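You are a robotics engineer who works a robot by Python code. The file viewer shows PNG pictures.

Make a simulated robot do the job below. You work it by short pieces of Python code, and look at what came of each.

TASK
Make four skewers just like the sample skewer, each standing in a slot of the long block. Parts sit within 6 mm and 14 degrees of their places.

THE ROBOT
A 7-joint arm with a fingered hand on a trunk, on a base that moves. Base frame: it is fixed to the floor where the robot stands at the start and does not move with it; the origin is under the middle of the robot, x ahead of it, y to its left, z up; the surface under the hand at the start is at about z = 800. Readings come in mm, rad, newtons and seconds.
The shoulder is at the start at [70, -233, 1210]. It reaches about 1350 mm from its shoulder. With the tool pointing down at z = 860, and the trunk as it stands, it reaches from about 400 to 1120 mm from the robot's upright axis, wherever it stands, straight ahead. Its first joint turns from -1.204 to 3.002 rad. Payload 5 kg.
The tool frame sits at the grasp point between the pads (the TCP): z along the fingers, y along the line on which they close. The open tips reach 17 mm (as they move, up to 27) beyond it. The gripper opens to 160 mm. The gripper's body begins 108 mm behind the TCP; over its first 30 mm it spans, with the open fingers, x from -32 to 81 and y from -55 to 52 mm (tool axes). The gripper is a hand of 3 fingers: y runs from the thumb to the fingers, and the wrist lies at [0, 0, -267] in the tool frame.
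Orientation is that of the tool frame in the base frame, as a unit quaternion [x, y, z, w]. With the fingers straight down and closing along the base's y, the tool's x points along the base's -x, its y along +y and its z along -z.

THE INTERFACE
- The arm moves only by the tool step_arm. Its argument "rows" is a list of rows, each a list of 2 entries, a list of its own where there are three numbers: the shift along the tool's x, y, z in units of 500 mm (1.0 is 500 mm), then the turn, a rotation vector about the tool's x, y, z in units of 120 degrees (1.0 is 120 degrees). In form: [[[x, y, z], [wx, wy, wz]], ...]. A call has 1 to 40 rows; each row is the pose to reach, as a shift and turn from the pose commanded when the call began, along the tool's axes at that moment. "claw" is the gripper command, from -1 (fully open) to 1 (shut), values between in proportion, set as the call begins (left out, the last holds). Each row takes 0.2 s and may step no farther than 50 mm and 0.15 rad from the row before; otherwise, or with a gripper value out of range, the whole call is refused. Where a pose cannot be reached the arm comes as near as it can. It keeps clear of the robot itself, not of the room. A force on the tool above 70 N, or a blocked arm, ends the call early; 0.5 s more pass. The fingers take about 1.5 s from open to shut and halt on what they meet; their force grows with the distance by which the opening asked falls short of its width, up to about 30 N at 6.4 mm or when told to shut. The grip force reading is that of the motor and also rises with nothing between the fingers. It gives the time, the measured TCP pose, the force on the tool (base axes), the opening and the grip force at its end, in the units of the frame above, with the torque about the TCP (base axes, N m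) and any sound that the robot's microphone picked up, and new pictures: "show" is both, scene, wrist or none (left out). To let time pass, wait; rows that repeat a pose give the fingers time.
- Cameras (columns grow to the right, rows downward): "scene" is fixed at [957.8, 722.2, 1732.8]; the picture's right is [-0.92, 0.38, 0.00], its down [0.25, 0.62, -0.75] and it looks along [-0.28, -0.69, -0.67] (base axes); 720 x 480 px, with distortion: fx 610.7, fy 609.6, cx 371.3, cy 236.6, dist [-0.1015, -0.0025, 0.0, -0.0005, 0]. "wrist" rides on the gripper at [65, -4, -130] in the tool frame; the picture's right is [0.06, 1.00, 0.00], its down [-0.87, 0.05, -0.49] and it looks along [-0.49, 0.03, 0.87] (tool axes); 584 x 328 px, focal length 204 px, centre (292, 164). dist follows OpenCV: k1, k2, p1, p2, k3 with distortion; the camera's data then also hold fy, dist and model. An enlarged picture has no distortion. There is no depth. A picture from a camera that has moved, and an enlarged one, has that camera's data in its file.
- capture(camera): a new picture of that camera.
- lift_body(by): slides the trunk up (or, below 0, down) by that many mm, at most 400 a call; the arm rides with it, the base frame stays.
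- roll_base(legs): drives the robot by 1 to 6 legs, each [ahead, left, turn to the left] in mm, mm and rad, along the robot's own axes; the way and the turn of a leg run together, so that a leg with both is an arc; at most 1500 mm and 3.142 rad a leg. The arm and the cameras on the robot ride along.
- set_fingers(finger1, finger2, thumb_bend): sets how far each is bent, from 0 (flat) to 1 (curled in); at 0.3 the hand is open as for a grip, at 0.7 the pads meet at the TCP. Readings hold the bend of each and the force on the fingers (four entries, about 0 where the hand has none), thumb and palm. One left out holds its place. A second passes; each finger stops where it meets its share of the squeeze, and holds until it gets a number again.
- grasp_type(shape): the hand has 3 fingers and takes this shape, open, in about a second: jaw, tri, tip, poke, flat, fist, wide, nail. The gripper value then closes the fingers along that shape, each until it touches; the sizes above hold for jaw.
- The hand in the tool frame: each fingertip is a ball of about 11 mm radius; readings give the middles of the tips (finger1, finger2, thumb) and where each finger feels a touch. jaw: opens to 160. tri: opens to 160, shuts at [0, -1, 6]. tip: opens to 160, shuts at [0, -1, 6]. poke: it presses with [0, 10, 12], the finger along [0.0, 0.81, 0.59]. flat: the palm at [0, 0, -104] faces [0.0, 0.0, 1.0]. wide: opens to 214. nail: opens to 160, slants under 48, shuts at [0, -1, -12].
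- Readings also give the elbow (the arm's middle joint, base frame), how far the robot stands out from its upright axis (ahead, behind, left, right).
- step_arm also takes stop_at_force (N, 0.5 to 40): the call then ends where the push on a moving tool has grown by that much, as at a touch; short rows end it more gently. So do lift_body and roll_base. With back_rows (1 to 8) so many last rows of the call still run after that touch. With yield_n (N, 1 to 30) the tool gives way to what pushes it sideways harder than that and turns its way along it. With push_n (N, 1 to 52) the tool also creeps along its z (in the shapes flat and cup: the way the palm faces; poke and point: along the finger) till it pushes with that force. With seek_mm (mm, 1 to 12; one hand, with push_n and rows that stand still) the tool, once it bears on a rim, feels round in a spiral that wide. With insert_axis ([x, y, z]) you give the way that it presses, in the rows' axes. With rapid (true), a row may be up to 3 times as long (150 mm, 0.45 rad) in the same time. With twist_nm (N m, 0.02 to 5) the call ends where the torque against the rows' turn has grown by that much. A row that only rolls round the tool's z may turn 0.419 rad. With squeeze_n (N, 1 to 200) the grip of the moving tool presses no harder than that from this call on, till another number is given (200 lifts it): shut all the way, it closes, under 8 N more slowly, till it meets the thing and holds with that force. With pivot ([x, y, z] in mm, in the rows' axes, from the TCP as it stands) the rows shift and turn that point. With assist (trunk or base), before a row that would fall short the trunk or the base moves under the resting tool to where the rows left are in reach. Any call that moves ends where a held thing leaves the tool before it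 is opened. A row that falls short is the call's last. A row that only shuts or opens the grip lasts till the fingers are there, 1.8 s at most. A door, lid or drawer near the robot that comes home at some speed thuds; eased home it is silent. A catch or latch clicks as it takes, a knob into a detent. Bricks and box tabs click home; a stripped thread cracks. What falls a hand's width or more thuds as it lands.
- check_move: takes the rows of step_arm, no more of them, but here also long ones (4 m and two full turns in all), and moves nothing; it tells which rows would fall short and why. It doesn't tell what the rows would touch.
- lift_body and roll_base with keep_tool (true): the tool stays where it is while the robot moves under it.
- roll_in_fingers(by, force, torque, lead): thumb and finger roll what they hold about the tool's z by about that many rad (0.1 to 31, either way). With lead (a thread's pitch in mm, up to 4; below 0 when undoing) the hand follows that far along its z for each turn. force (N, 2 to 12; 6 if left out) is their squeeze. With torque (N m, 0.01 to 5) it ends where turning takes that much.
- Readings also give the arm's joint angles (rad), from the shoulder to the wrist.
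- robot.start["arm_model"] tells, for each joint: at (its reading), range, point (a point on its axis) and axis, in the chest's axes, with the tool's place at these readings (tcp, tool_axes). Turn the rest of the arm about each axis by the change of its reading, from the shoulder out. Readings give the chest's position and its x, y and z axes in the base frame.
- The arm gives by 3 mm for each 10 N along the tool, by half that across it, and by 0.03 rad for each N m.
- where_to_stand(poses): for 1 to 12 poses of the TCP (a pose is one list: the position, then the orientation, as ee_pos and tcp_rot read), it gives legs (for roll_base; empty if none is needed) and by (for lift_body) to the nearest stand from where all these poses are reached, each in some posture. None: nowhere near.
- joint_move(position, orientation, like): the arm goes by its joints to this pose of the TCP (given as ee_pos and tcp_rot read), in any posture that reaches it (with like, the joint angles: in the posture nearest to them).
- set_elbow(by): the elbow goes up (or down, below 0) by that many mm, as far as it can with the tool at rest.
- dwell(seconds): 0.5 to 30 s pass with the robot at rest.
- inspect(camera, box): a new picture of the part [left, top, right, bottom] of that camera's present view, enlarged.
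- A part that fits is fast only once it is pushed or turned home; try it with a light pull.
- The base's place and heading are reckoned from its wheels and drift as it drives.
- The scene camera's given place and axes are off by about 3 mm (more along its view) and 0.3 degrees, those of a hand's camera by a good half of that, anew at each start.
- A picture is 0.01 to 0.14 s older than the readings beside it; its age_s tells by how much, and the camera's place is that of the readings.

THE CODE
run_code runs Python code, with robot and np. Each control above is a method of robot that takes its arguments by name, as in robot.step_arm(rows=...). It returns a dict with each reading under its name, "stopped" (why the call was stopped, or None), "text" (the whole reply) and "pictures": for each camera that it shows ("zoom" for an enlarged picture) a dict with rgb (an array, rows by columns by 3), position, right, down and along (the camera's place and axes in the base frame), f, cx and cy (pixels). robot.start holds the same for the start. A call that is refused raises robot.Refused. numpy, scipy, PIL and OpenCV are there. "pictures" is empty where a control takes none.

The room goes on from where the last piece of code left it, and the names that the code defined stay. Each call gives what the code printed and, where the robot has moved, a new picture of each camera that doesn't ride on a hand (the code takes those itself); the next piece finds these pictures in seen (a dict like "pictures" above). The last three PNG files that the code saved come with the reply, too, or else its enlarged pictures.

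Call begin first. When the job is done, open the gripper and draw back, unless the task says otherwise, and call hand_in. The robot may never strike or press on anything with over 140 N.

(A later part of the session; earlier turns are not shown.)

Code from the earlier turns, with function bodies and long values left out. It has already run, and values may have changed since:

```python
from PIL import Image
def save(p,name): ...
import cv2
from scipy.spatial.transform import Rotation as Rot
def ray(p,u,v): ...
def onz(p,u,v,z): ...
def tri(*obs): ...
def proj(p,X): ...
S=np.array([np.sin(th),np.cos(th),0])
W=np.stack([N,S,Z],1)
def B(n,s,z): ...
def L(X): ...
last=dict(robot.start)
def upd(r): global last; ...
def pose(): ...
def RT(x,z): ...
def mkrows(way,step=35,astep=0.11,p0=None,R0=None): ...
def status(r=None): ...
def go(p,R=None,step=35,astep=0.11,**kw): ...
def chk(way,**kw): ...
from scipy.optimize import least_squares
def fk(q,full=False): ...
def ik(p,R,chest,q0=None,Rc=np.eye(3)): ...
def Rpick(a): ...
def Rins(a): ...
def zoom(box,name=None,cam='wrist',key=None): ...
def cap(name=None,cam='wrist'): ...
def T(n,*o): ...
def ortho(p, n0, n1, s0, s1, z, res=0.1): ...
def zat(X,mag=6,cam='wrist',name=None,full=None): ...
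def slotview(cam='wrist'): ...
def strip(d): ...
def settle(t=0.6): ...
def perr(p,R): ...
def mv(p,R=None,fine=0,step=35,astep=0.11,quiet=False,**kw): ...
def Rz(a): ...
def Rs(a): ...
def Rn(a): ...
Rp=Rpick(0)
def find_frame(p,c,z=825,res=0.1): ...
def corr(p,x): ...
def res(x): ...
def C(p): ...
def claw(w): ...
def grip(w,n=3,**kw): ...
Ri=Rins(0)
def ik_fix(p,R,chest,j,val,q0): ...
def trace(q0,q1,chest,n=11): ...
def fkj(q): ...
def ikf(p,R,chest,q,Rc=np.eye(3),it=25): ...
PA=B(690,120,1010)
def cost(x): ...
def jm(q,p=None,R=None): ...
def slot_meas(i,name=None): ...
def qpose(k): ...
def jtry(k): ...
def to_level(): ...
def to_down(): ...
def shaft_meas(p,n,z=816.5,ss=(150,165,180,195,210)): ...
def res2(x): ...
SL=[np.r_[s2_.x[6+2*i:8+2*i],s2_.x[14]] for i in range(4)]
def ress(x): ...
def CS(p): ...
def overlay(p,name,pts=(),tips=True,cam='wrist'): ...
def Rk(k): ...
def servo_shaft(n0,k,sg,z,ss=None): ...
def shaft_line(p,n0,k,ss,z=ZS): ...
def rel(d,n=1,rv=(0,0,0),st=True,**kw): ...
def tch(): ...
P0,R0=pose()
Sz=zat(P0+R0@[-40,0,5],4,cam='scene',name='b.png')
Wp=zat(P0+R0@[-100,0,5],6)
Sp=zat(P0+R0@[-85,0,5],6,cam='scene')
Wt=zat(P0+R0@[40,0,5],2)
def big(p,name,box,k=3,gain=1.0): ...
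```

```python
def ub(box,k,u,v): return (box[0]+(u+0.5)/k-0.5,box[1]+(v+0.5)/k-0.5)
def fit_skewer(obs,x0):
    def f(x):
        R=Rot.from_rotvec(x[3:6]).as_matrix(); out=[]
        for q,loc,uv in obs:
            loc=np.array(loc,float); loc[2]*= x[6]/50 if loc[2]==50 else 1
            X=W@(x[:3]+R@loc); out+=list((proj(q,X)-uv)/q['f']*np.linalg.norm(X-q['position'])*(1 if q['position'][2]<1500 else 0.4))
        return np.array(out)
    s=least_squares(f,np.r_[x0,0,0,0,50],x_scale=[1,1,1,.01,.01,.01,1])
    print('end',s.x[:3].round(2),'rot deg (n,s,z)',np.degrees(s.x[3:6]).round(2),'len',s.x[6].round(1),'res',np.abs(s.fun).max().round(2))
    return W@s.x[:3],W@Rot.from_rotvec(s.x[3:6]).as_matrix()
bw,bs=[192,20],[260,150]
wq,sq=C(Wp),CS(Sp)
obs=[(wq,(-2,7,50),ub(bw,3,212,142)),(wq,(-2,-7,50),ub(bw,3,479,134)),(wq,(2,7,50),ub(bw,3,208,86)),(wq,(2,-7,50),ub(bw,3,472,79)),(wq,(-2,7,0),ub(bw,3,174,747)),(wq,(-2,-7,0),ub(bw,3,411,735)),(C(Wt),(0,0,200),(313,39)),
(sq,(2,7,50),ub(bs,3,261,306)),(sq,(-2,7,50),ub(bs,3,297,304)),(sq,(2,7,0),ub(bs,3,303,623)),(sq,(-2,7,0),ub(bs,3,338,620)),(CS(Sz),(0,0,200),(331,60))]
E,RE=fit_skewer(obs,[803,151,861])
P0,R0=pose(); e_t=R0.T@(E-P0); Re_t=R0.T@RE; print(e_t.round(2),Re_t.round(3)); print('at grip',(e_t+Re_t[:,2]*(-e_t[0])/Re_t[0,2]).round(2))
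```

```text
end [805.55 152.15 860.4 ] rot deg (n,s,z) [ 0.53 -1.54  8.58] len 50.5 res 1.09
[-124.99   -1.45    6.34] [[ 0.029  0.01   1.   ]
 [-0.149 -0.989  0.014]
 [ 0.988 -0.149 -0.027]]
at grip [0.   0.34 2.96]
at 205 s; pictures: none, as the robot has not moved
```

```python
def fit_skewer(obs,x0,zg=5.0):
    P0,R0=pose(); gp=P0+R0@np.array([0,0.3,zg])
    def f(x):
        R=Rot.from_rotvec(x[3:6]).as_matrix(); out=[]
        for q,loc,uv in obs:
            loc=np.array(loc,float); loc[2]={0:0,50:x[6],200:x[7]}[int(loc[2])]
            sc_=q['position'][2]>1500
            X=W@(x[:3]+R@loc+(x[8:11] if sc_ else 0)); out+=list((proj(q,X)-uv)/q['f']*np.linalg.norm(X-q['position'])/(0.25 if sc_ else 0.1))
        d=L(gp)-x[:3]; d=R.T@d
        return np.r_[out,d[:2]/0.7,x[8:11]/1.2,(x[6]-50)/1,(x[7]-200)/2]
    s=least_squares(f,np.r_[x0,0,0,0,50,200,0,0,0],x_scale=[1,1,1,.01,.01,.01,1,1,1,1,1])
    print('end',s.x[:3].round(2),'rot deg (n,s,z)',np.degrees(s.x[3:6]).round(2),'len',s.x[6:8].round(1),'sceneoff',s.x[8:].round(1),'res',s.fun.round(1))
    E,RE=W@s.x[:3],W@Rot.from_rotvec(s.x[3:6]).as_matrix()
    return R0.T@(E-P0),R0.T@RE
e_t,Re_t=fit_skewer(obs,[803,151,861]); print(e_t.round(2))
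def hand_for(end,yaw=0):
    R=Rz(yaw)@W@Re_t.T; return np.array(end)-R@e_t,R
p,R=hand_for(W@(SL[1]+[0,0,8])); print(L(p),L(R).round(3))
mv(p,R,step=10,fine=1); tch()
Wp=zat(W@(SL[1]+[0,0,12]),6,name='a.png'); Sp=zat(W@(SL[1]+[0,0,12]),6,cam='scene'); big(Sp,'b.png',[260,120,460,340],3,1.3)
```

```text
end [804.93 152.27 862.24] rot deg (n,s,z) [ 0.7  -0.5   6.18] len [ 48.3 197.6] sceneoff [-2.3 -1.6 -0.3] res [-0.9  1.   2.5  0.9 -1.3 -0.7  1.2 -1.  -2.1 -0.   1.4 -0.4 -0.6  0.2
 -0.7  0.4  0.3 -0.9 -0.4  1.4  0.7  0.5 -0.3 -1.2  0.6  0.  -1.9 -1.3
 -0.2 -1.7 -1.2]
[-123.16   -1.56    5.71]
[825.92662956 150.39947488 967.04960038] [[ 0.011 -0.108  0.994]
 [ 0.015 -0.994 -0.108]
 [ 1.     0.016 -0.009]]
t 206.8 L [825.8 150.7 967.2] F [ 0.2 -0.  -1.7] w 0.1 ff 4.5 J [0.14, 0.044, -0.703, 1.648, 1.121, -0.187, 1.471] stop None
   w 0.1 ff 4.5 [2.5, 2.4, 0.0, 0.0, 5.0, 0.0] touch [[14.7, 2.5, 4.6], [-15.2, 2.6, 4.8], [0.2, -1.2, 4.7]]
at 207 s; pictures: scene, a.png, b.png
```

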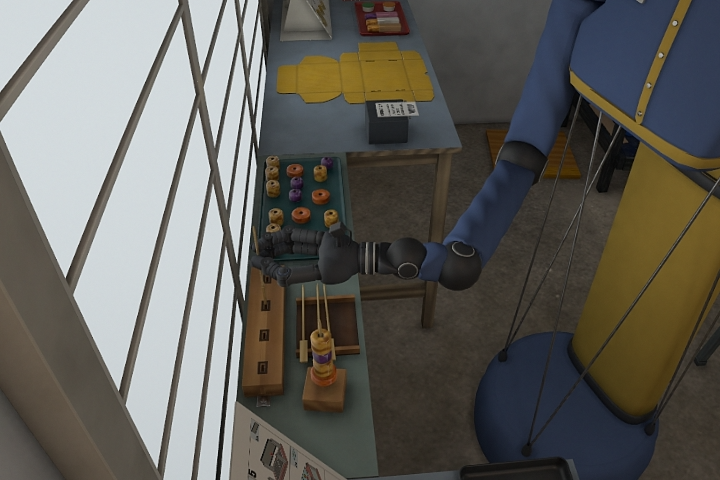

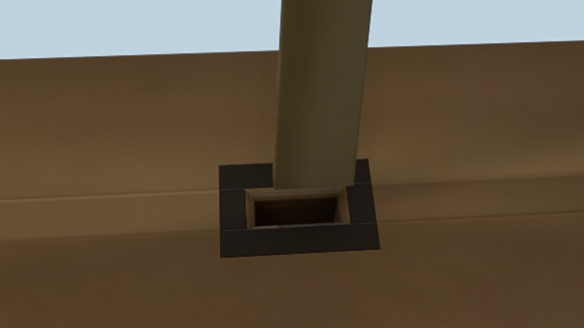

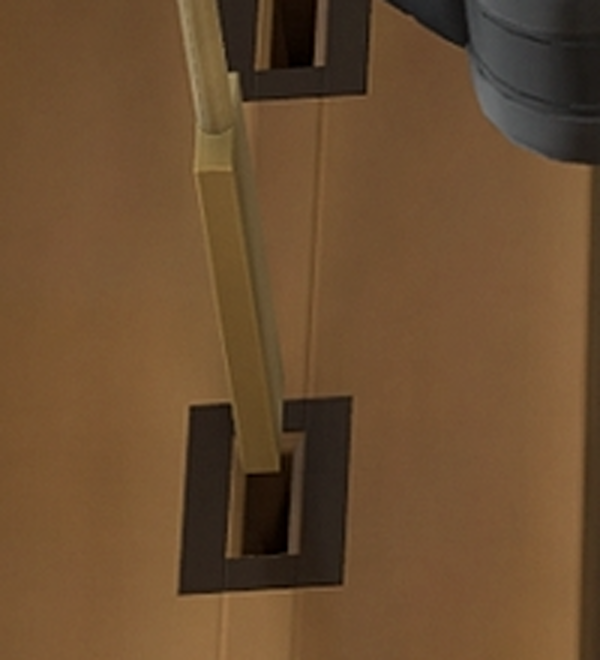

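```python
def anchor(q,i):
    c,sc_,sz=find_frame(q,SL[i],z=SL[i][2]); print('  frame',(c-SL[i]).round(2),round(sc_,2),np.round(sz,1))
    q=dict(q); q['position']=q['position']-W@(c-SL[i]); return q
def pad_offset(i,wl,wr,sl,sr):
    wq,sq=anchor(C(Wp),i),anchor(CS(Sp),i)
    def f(x):
        R=Rz(np.degrees(x[3])); out=[]
        for q,loc,uv,w_ in ((wq,(-2,6.9,0),wl,1),(wq,(-2,-6.9,0),wr,1),(sq,(2,6.9,0),sl,.5),(sq,(-2,6.9,0),sr,.5)):
            X=W@(SL[i]+x[:3]+R@np.array(loc)); out+=list(w_*(proj(q,X)-uv)/q['f']*np.linalg.norm(X-q['position']))
        return np.array(out)
    s=least_squares(f,[0,0,8,0]); print('offset',s.x[:3].round(2),'yaw',np.degrees(s.x[3]).round(1),'res',s.fun.round(2)); return s.x
bs=[260,120]
x=pad_offset(1,(274,189),(355,185),ub(bs,3,244,473),ub(bs,3,280,471))
```

```text
frame [1.07 0.8  0.  ] 0.67 [27.6 17.9]
  frame [-0.01 -0.34  0.  ] 0.78 [27.9 17.9]
offset [-0.61 -2.42  8.75] yaw 0.4 res [ 0.13  0.06 -0.19  0.02 -0.1  -0.07 -0.04 -0.1 ]
at 207 s; pictures: none, as the robot has not moved
```

```python
rel([0.6,2.4,-5.5],n=2)
def look(i,h=6):
    global Wp,Sp
    Wp=zat(W@(SL[i]+[0,0,h]),6); Sp=zat(W@(SL[i]+[0,0,h]),6,cam='scene')
    a=cv2.resize(np.clip(Wp['rgb'][64:264,192:392]*1.7,0,255).astype(np.uint8),None,fx=3,fy=3,interpolation=cv2.INTER_CUBIC)
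    b=cv2.resize(np.clip(Sp['rgb'][140:340,260:460]*1.3,0,255).astype(np.uint8),None,fx=3,fy=3,interpolation=cv2.INTER_CUBIC)
    Image.fromarray(np.hstack([a,b])).save('a.png')
def po(i,wl,wr,sl,sr):
    return pad_offset(i,ub([192,64],3,*wl),ub([192,64],3,*wr),ub([260,140],3,sl[0]-600,sl[1]),ub([260,140],3,sr[0]-600,sr[1]))
look(1)
```

```text
t 208.0 L [825.9 150.8 961.6] F [ 0.2 -0.2  0.9] w 0.1 ff 4.3 J [0.14, 0.04, -0.702, 1.634, 1.119, -0.178, 1.482] stop None
at 208 s; pictures: scene, a.png
```

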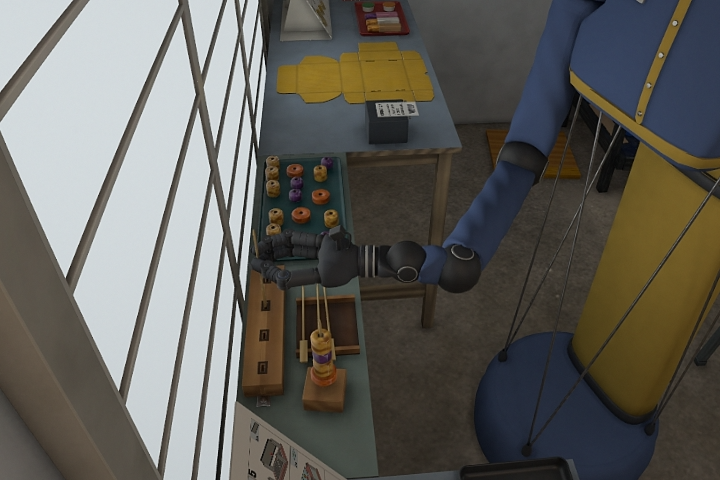

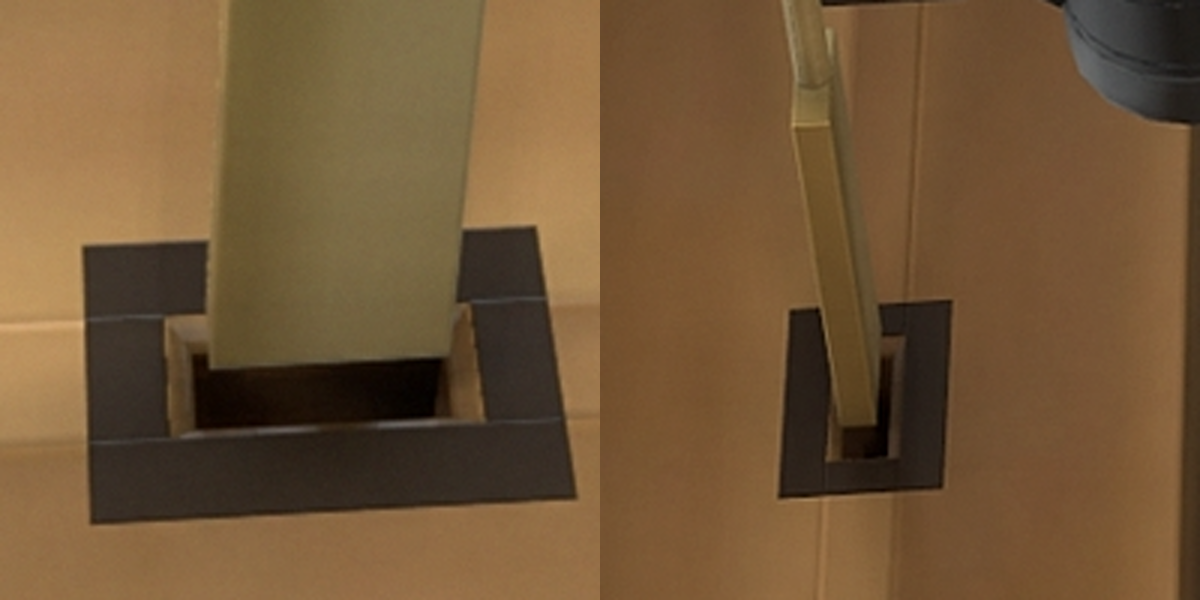

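```python
po(1,(211,368),(449,357),(841,427),(877,425))
r=rel([0,0,-20],n=8,stop_at_force=2.5); tch()
look(1)
```

```text
frame [1.12 0.48 0.  ] 0.67 [27.6 17.9]
  frame [-0.01 -0.34  0.  ] 0.78 [27.9 17.9]
offset [ 0.19 -0.1   3.11] yaw 0.2 res [-0.02  0.04 -0.01 -0.   -0.07 -0.02 -0.01 -0.05]
t 210.5 L [825.6 152.3 940.2] F [-0.1 -0.1  0.1] w 0.1 ff 3.6 J [0.138, 0.04, -0.707, 1.59, 1.117, -0.157, 1.52] stop None
   w 0.1 ff 3.6 [2.7, 2.6, 0.1, 0.0, 5.2, 0.1] touch [[15.1, 1.6, 4.6], [-15.2, 2.9, 5.5], [0.7, -1.6, 5.4]]
at 211 s; pictures: scene, a.png
```

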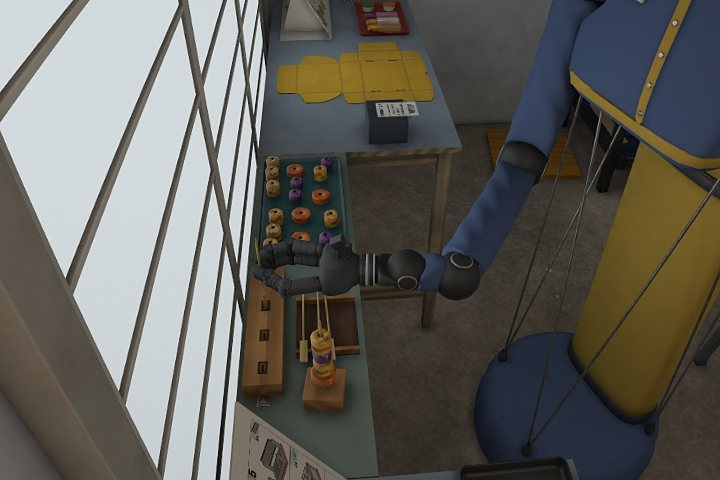

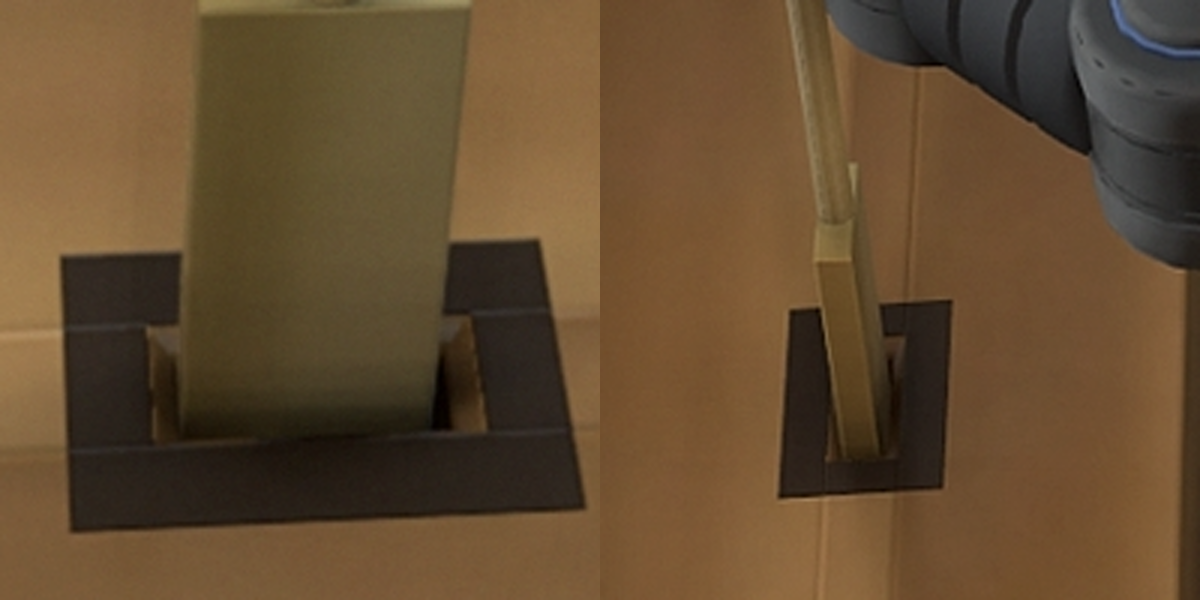

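```python
r=rel([0,0,-7],n=3,stop_at_force=2.5); tch()
P0,R0=pose(); gp=P0+R0@np.array([0,0.3,5.0])
for a in (10,20):
    R=Rz(a)@R0; mv(gp-R@np.array([0,0.3,5.0]),R,astep=0.04); tch(); print(last['wrist_torque'])
look(1)
```

```text
t 212.1 L [825.9 152.2 934.2] F [-0.2 -0.7 -0.5] w 0.1 ff 3.6 J [0.136, 0.038, -0.705, 1.578, 1.112, -0.15, 1.531] stop None
   w 0.1 ff 3.6 [2.6, 2.8, 0.0, 0.0, 5.1, 0.0] touch [[14.5, 1.6, 4.5], [-14.8, 1.4, 4.5], [-0.3, -1.9, 4.6]]
t 214.1 L [825.4 152.2 932.9] F [ 0.1 -0.8 -0.1] w 0.1 ff 3.5 J [0.112, 0.161, -0.728, 1.663, 0.956, -0.208, 1.613] stop None
   w 0.1 ff 3.5 [2.0, 3.3, 0.1, 0.0, 5.0, 0.0] touch [[16.0, 2.5, 4.7], [-15.1, 1.4, 5.6], [0.6, -1.4, 4.6]]
[-0.01, 0.0, -0.01]
t 216.2 L [827.3 148.9 935.1] F [ 0.1 -0.3  0.2] w 0.1 ff 4.3 J [0.108, 0.288, -0.745, 1.724, 0.789, -0.239, 1.73] stop None
   w 0.1 ff 4.3 [2.3, 2.7, 0.1, 0.1, 5.1, 0.1] touch [[15.3, 3.2, 4.0], [-15.2, 2.2, 5.4], [0.1, -2.1, 5.0]]
[0.01, 0.01, 0.03]
at 216 s; pictures: scene, a.png
```

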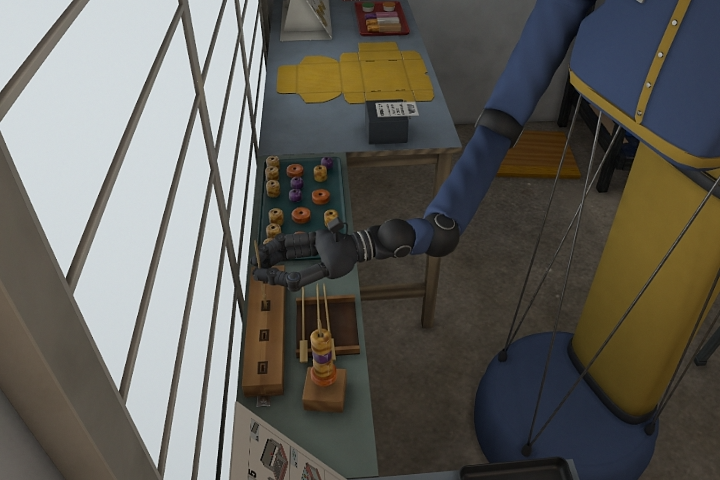

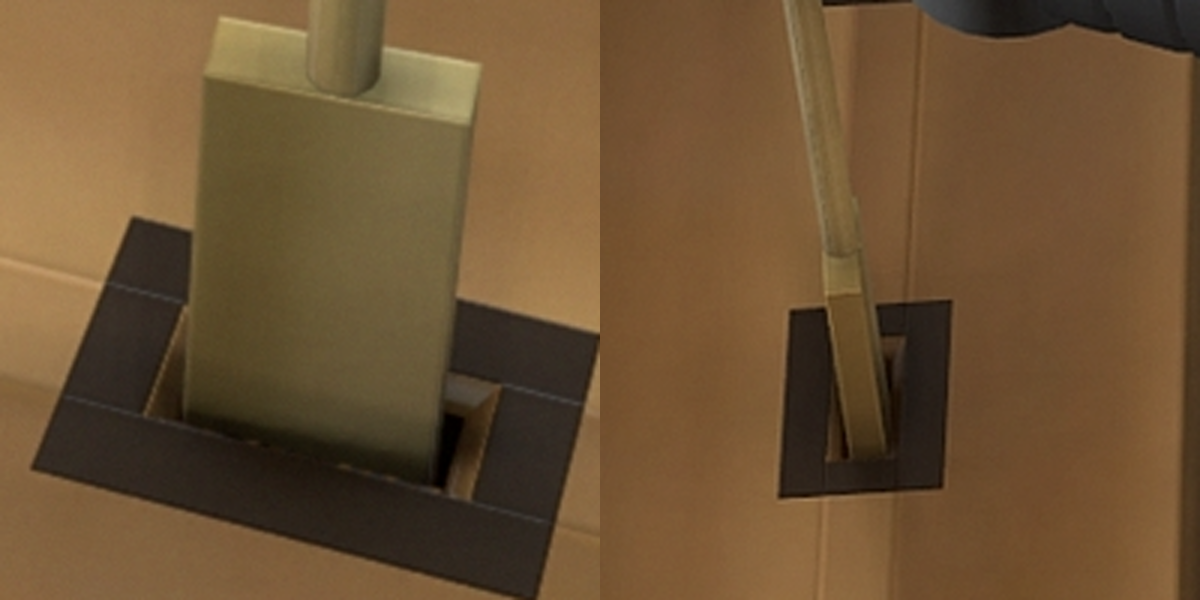

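```python
for a in (32,44):
    R=Rz(a)@R0; mv(gp-R@np.array([0,0.3,5.0]),R,astep=0.04); tch()
R=Rz(40)@R0; mv(gp-R@np.array([0,0.3,5.0]),R,astep=0.04); tch()
r=rel([0,0,33],n=10,stop_at_force=3); tch()
look(1)
```

```text
t 218.4 L [826.1 151.1 933.8] F [ 0.3 -0.6  0.3] w 0.1 ff 4.3 J [0.119, 0.426, -0.752, 1.756, 0.576, -0.201, 1.89] stop None
   w 0.1 ff 4.3 [1.5, 3.1, 0.0, 0.1, 4.5, 0.0] touch [[14.8, 2.5, 4.7], [-15.1, 2.3, 4.1], [-0.2, -0.5, 3.8]]
t 220.6 L [827.  147.9 934.6] F [-0.8  0.1 -0.8] w 0.1 ff 4.1 J [0.157, 0.555, -0.761, 1.761, 0.372, -0.124, 2.058] stop None
   w 0.1 ff 4.1 [1.5, 2.8, 0.0, 0.0, 4.2, 0.0] touch [[15.3, 3.1, 2.6], [-14.8, 3.6, 3.6], [0.7, -1.1, 3.9]]
t 222.0 L [825.5 148.3 934.3] F [-0.5 -0.5  0. ] w 0.1 ff 4.4 J [0.141, 0.513, -0.756, 1.765, 0.435, -0.164, 2.005] stop None
   w 0.1 ff 4.4 [1.3, 3.2, 0.1, 0.0, 4.1, 0.0] touch [[15.1, 3.4, 2.5], [-14.9, 3.4, 3.7], [-0.4, -1.3, 3.3]]
t 225.0 L [825.8 149.2 967.6] F [-0.1  0.1 -0.7] w 0.1 ff 3.8 J [0.152, 0.532, -0.752, 1.826, 0.433, -0.218, 1.998] stop None
   w 0.1 ff 3.8 [2.0, 2.2, 0.0, 0.0, 4.1, 0.0] touch [[14.9, 2.9, 3.4], [-15.3, 1.9, 4.2], [-0.4, -1.2, 3.4]]
at 225 s; pictures: scene, a.png
```

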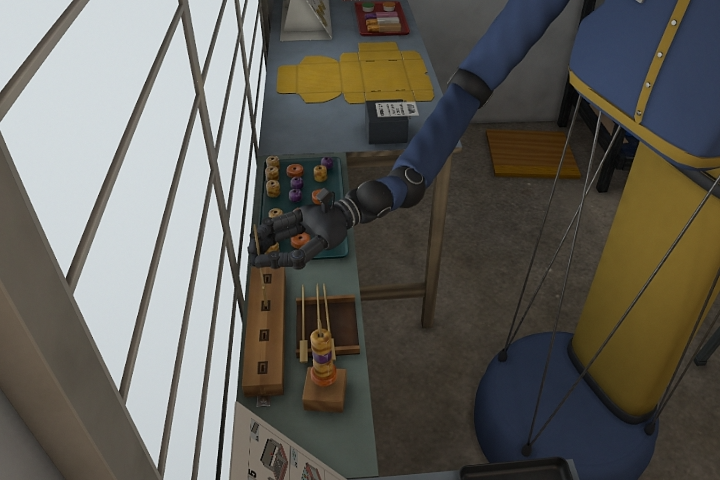

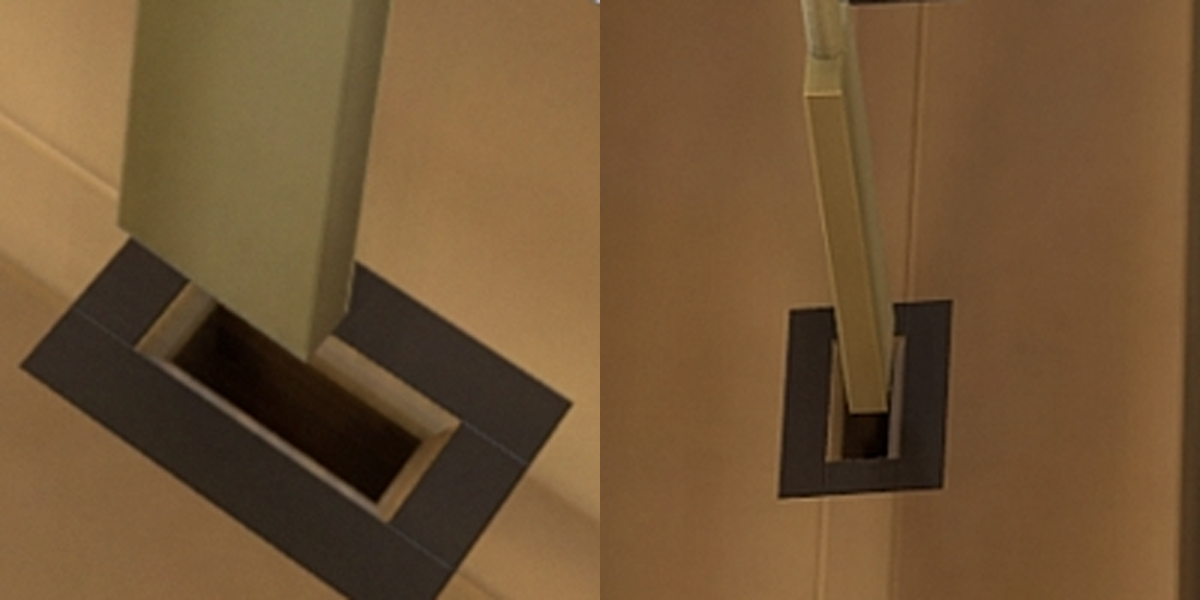

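```python
x=po(1,(118,226),(307,362),(850,412),(887,412))
P0,R0=pose()
mv(P0+W@(SL[3]-SL[1]-[x[0],x[1],0]),R0,step=12,stop_at_force=4); tch()
look(3)
zat(B(780,300,920),3,cam='scene',name='b.png');
```

```text
frame [-1.06  1.62  0.  ] 0.63 [27.6 17.7]
  frame [-0.01 -0.34  0.  ] 0.78 [27.9 17.9]
offset [-1.91  3.86  9.57] yaw -1.7 res [-0.04  0.04 -0.01 -0.   -0.06  0.02 -0.06 -0.08]
t 231.8 L [826.8 292.9 966.9] F [-0.4  0.3 -0.7] w 0.1 ff 4.2 J [0.253, 0.304, -0.82, 1.682, 0.473, -0.248, 1.871] stop None
   w 0.1 ff 4.2 [1.8, 2.2, 0.1, 0.0, 4.1, 0.1] touch [[14.6, 2.9, 2.5], [-13.9, 2.4, 4.0], [-0.2, -0.4, 3.2]]
at 232 s; pictures: scene, a.png, b.png
```

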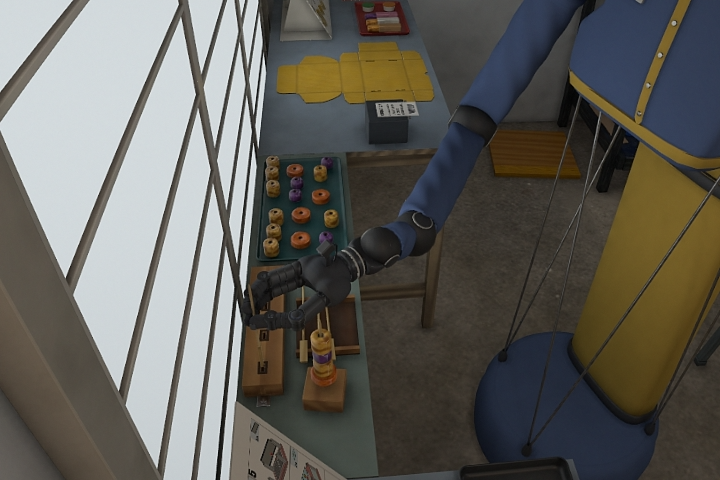

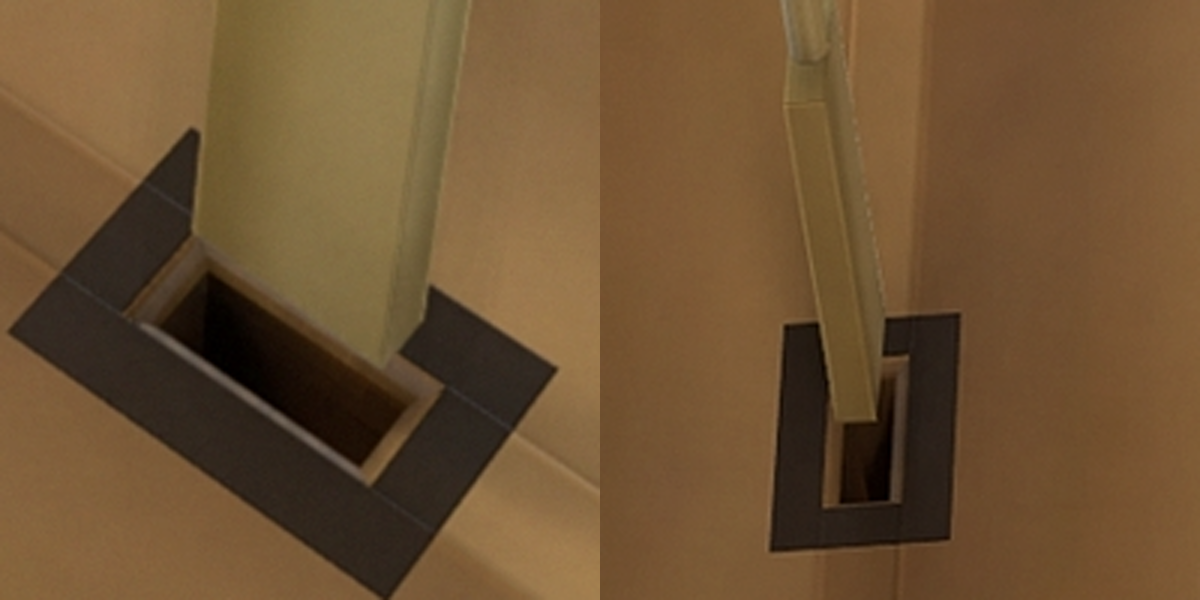

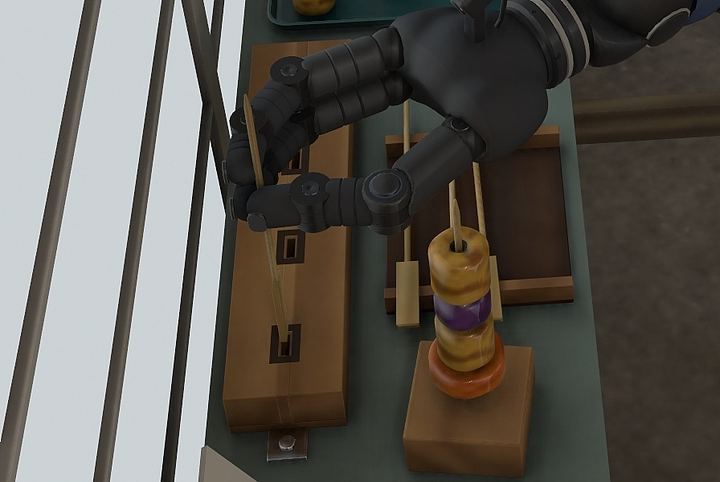

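```python
x=po(3,(193,232),(384,369),(837,421),(876,421))
rel([-x[0],-x[1],-(x[2]-3)],n=2); tch()
look(3)
```

```text
frame [-0.35  3.66  0.  ] 0.59 [27.7 17.8]
  frame [0.06 0.46 0.  ] 0.74 [27.9 17.9]
offset [-0.44 -1.68  8.84] yaw -1.5 res [ 0.04  0.09 -0.08 -0.06 -0.08  0.02 -0.01 -0.08]
t 233.1 L [826.7 294.8 961.4] F [-0.2 -0.4 -0.4] w 0.1 ff 3.5 J [0.258, 0.305, -0.833, 1.669, 0.482, -0.241, 1.878] stop None
   w 0.1 ff 3.5 [1.9, 2.2, 0.1, 0.0, 4.1, 0.0] touch [[14.8, 2.5, 3.1], [-15.1, 2.2, 3.2], [-0.5, -1.4, 2.8]]
at 233 s; pictures: scene, a.png
```

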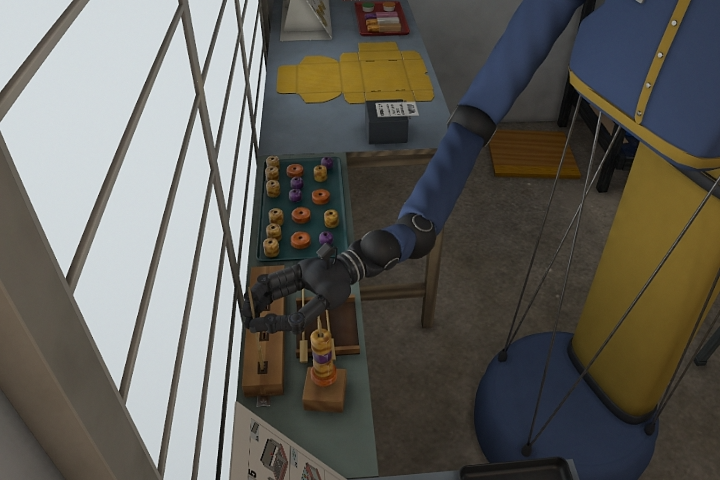

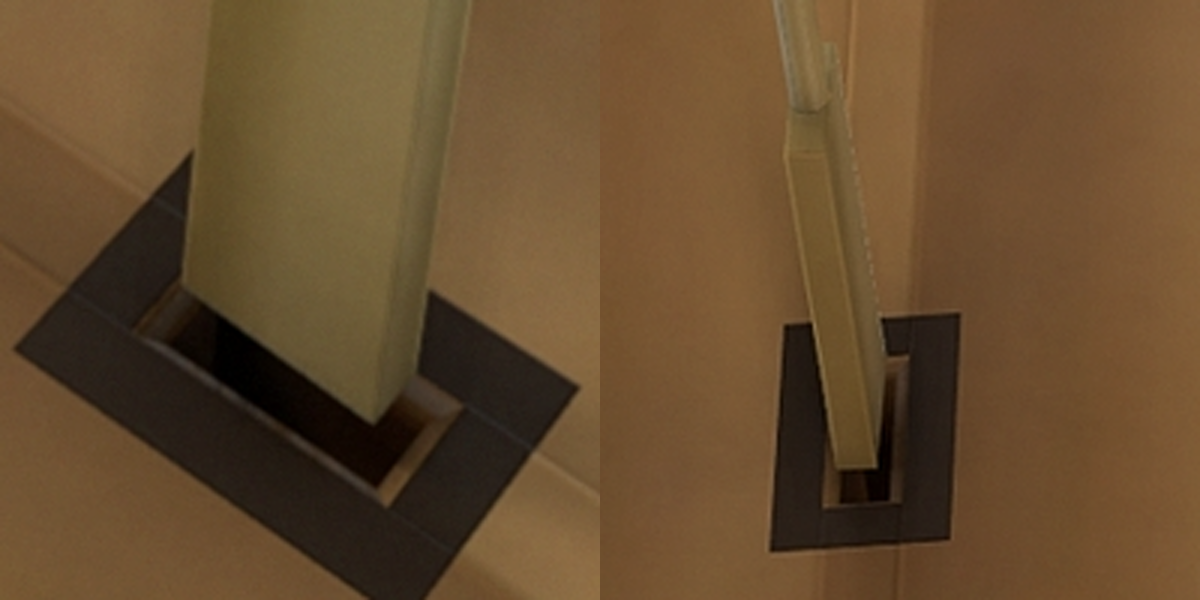

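```python
x=po(3,(183,284),(375,424),(837,468),(877,468))
r=rel([0,0,-24],n=8,stop_at_force=2.5); tch()
if not r['stopped']: r=rel([0,0,-12],n=8,stop_at_force=2); tch()
look(3)
```

```text
frame [-0.16  2.27  0.  ] 0.6 [27.6 17.8]
  frame [0.06 0.46 0.  ] 0.73 [27.9 17.9]
offset [0.02 0.05 3.48] yaw -2.0 res [ 0.02  0.09 -0.07 -0.05 -0.06  0.01 -0.04 -0.08]
t 235.7 L [827.4 295.1 937.6] F [ 0.1 -0.6 -0.8] w 0.1 ff 3.9 J [0.248, 0.293, -0.831, 1.625, 0.48, -0.197, 1.885] stop None
   w 0.1 ff 3.9 [0.1, 0.0, 0.0, 0.1, 0.0, 0.1] touch None
t 238.1 L [827.9 295.1 925.3] F [-0.7 -0.3  0. ] w 0.1 ff 4.1 J [0.244, 0.288, -0.831, 1.6, 0.48, -0.175, 1.89] stop None
   w 0.1 ff 4.1 [0.0, 0.0, 0.0, 0.0, 0.1, 0.2] touch None
at 238 s; pictures: scene, a.png
```

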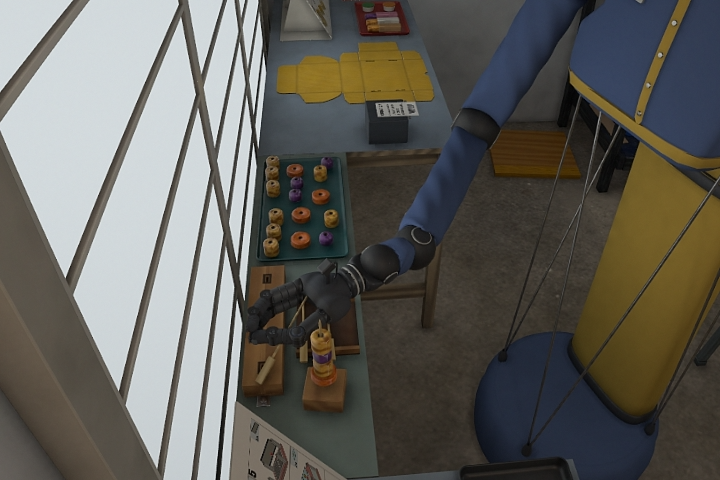

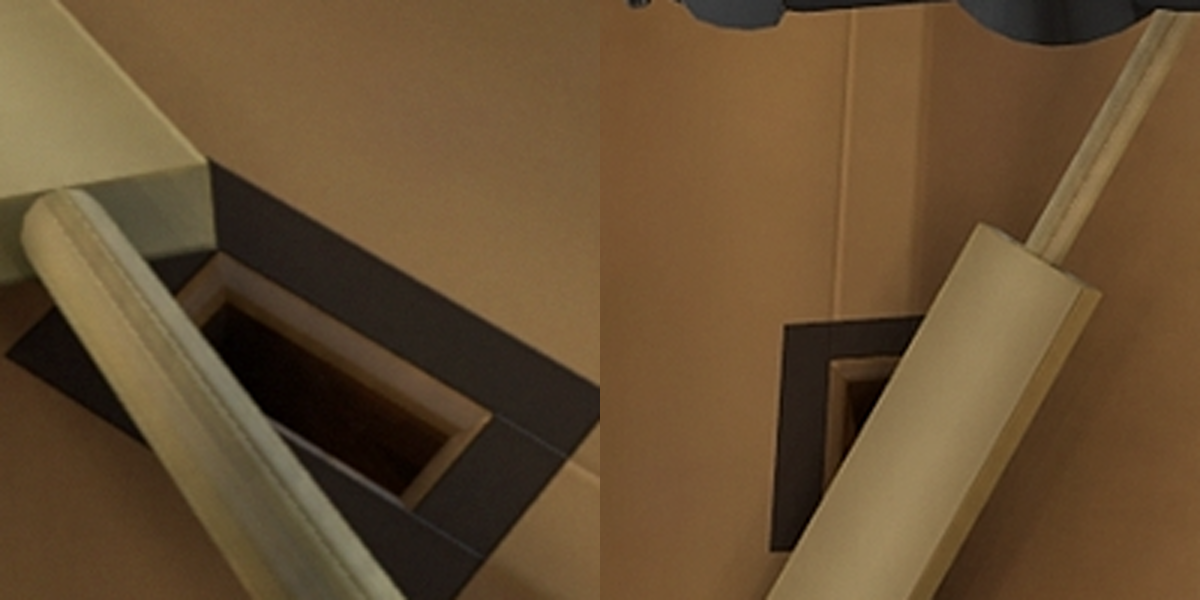

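```python
H1=zat(B(795,295,885),4,cam='scene',name='a.png'); H2=cap('b.png'); H3=zoom([170,130,410,328],'c.png'); print(last['text'])
```

```text
time_s: 238.1
ee_pos: [878.3, 33.6, 925.3]
tcp_rot: [0.702, 0.107, 0.697, -0.097]
ft_force: [-0.8, -0.1, 0.0]
mean force: [0.29, 0.08, -0.47]
wrist_torque: [-0.02, -0.02, 0.03]
width: 0.1
finger_force: 4.1
shape: jaw
bend: [0.71, 0.71, 0.7]
finger forces: [0.0, 0.0, 0.0, 0.0, 0.1, 0.2]
fingertips: [[15.1, 8.4, 5.7], [-14.9, 7.2, 5.3], [0.2, -7.2, 4.0]]
joint angles: [0.244, 0.288, -0.831, 1.6, 0.48, -0.175, 1.89]
elbow: [226.4, -364.9, 953.8]
trunk travel left (down, up): [-870.0, 70.0]
robot x, y, heading: [-1.6, -2.7, 0.003]
stands out: [900.0, 280.0, 280.0, 464.0]
chest position: [4.9, -4.2, 1478.2]
chest axes: [[1.0, 0.0, -0.0031], [0.0, 1.0, 0.0026], [0.0031, -0.0026, 1.0]]
at 238 s; pictures: a.png, b.png, c.png
```

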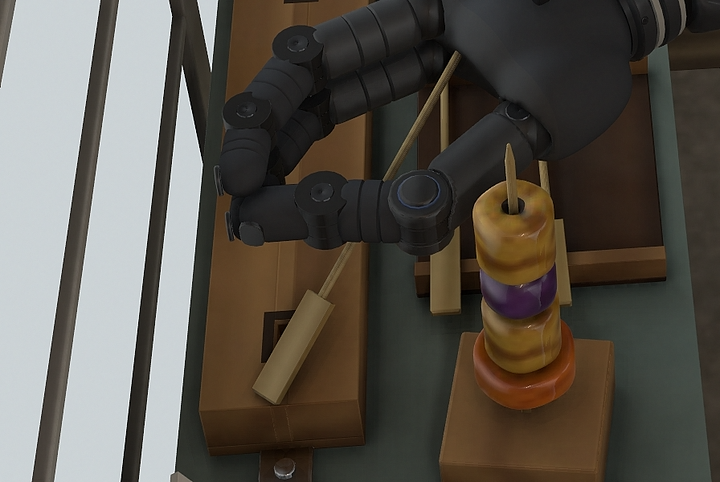

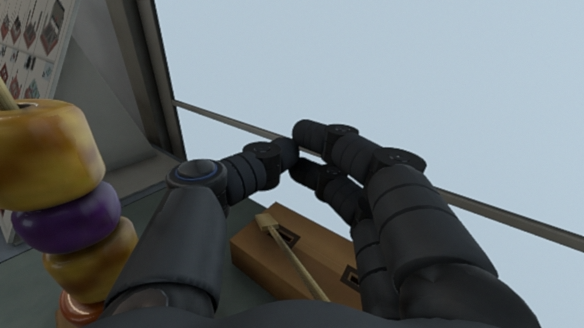

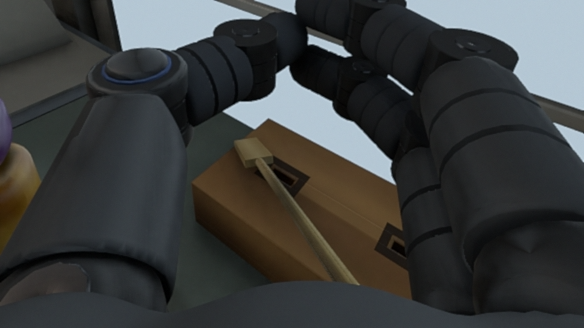

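```python
h1=CS(H1);h3=anchor(C(H3),3) if False else C(H3)
sh=T('shoulder',(h1,321,299),(h3,261,163))
def plane(q,a,b):
    o,d1=ray(q,*a);_,d2=ray(q,*b);n=np.cross(d1,d2);return n/np.linalg.norm(n)
d=np.cross(plane(h1,(322,298),(458,53)),plane(h3,(261,164),(348,285)));d/=np.linalg.norm(d);d*=np.sign(d[2]);print('dir',L(d).round(3))
end=W@sh-48.5*d;tip=W@sh+149*d;print('end',L(end).round(1),'tip',L(tip).round(1))
P0,R0=pose();print('tool: tip',(R0.T@(tip-P0)).round(1),'end',(R0.T@(end-P0)).round(1),'dir',(R0.T@d).round(2))
print('end on block',L(onz(h1,262,397,837)).round(1))
```

```text
shoulder [810.5 299.9 862.9] [0.2, 0.2]
dir [-0.531 -0.666  0.525]
end [836.2 332.2 837.5] tip [731.4 200.8 941.1]
tool: tip [  14.3   24.3 -132.9] end [-87.2 -27.3  28.4] dir [ 0.51  0.26 -0.82]
end on block [837.8 331.2 837. ]
at 238 s; pictures: none, as the robot has not moved
```

```python
z=zat(tip-30*d,6,cam='scene'); overlay(z,'a.png',[tip,tip-30*d,tip-60*d,tip-90*d,P0+R0@[0,0,-104]],cam='scene',tips=False)
im=np.array(Image.open('a.png')); Image.fromarray(cv2.resize(np.clip(im[100:380,200:520]*2.0,0,255).astype(np.uint8),None,fx=3,fy=3,interpolation=cv2.INTER_CUBIC)).save('a.png')
settle(2); print(last['finger forces'],last.get('touch'))
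z2=zat(B(795,295,885),4,cam='scene',name='b.png')
```

```text
[0.1, 0.0, 0.0, 0.0, 0.0, 0.0] None
at 240 s; pictures: scene, a.png, b.png
```

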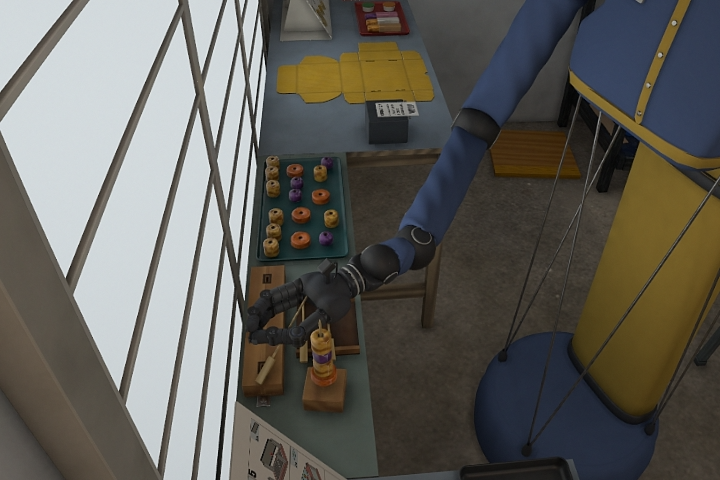

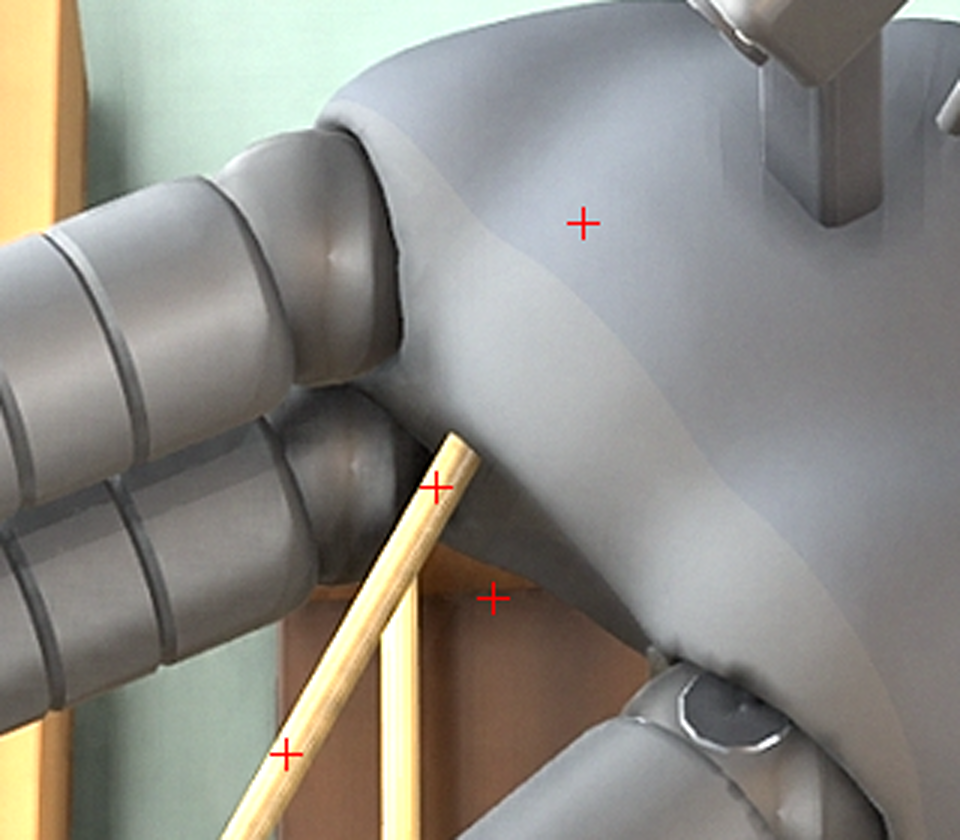

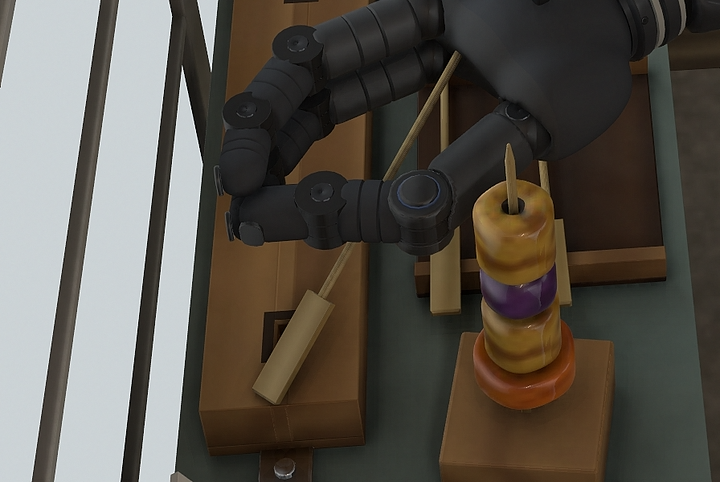

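```python
Ef=B(837,331,837)
P0,R0=pose()
way=[(Ef+Rz(a)@(P0-Ef),Rz(a)@R0) for a in (11,22,33)]
chk(way)
for a in (6,12):
    mv(Ef+Rz(a)@(P0-Ef),Rz(a)@R0,astep=0.02,stop_at_force=3)
print(L(last['elbow']).round())
H1=zat(B(795,280,885),4,cam='scene',name='a.png'); H3=zoom([170,130,410,328],'c.png')
```

```text
every row is in reach
fingertips at the last pose, as now bent (base frame): [[909.0, 28.0, 940.0], [907.0, 27.0, 910.0], [896.0, 36.0, 925.0]]
t 242.4 L [832.2 293.9 925.1] F [0.4 0.5 0.2] w 0.1 ff 3.6 J [0.276, 0.353, -0.841, 1.604, 0.367, -0.147, 1.974] stop None
t 244.5 L [835.2 293.5 926.6] F [-0.1 -0.9 -0.4] w 0.1 ff 4.2 J [0.302, 0.394, -0.843, 1.588, 0.272, -0.077, 2.039] stop None
[ 368. -329.  982.]
at 245 s; pictures: scene, a.png, c.png
```

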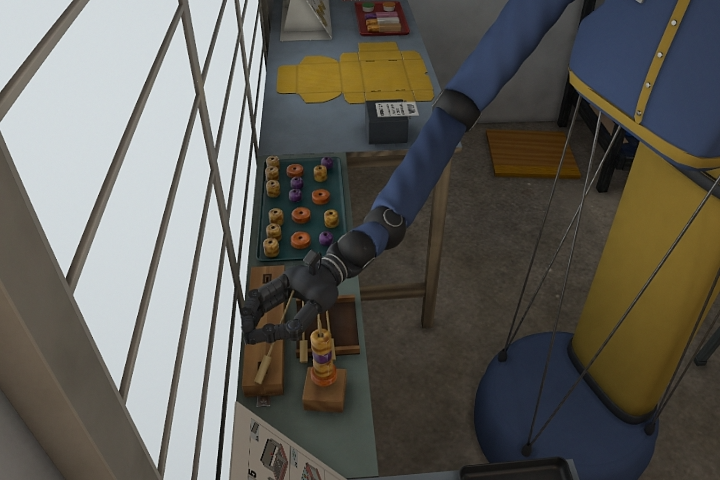

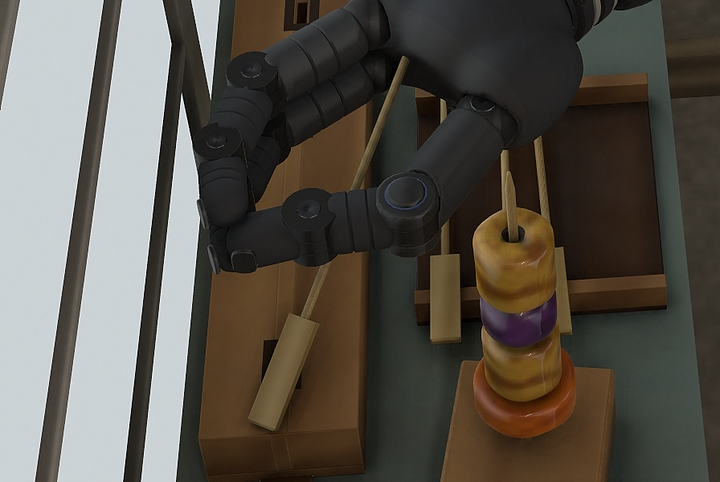

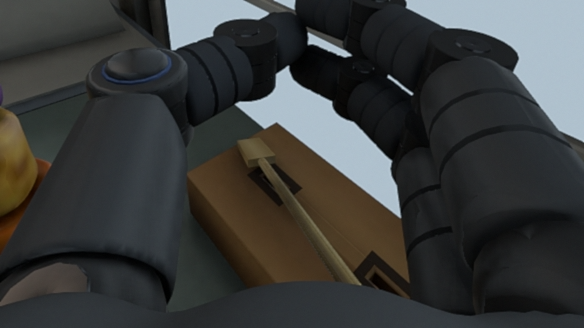

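```python
for a in (21,31):
    mv(Ef+Rz(a)@(P0-Ef)-1.0*S,Rz(a)@R0,astep=0.02,stop_at_force=3)
print(L(last['elbow']).round())
H1=zat(B(815,270,885),4,cam='scene',name='a.png'); H3=zoom([170,130,410,328],'c.png')
```

```text
t 247.4 L [842.4 293.8 923.8] F [ 0.6 -0.6 -0.4] w 0.1 ff 3.8 J [0.365, 0.456, -0.862, 1.55, 0.122, 0.026, 2.129] stop None
t 250.2 L [846.3 294.6 925.6] F [-0.4 -0.  -0.6] w 0.1 ff 4.0 J [0.44, 0.499, -0.881, 1.484, -0.033, 0.182, 2.196] stop None
[ 436. -365. 1035.]
at 250 s; pictures: scene, a.png, c.png
```

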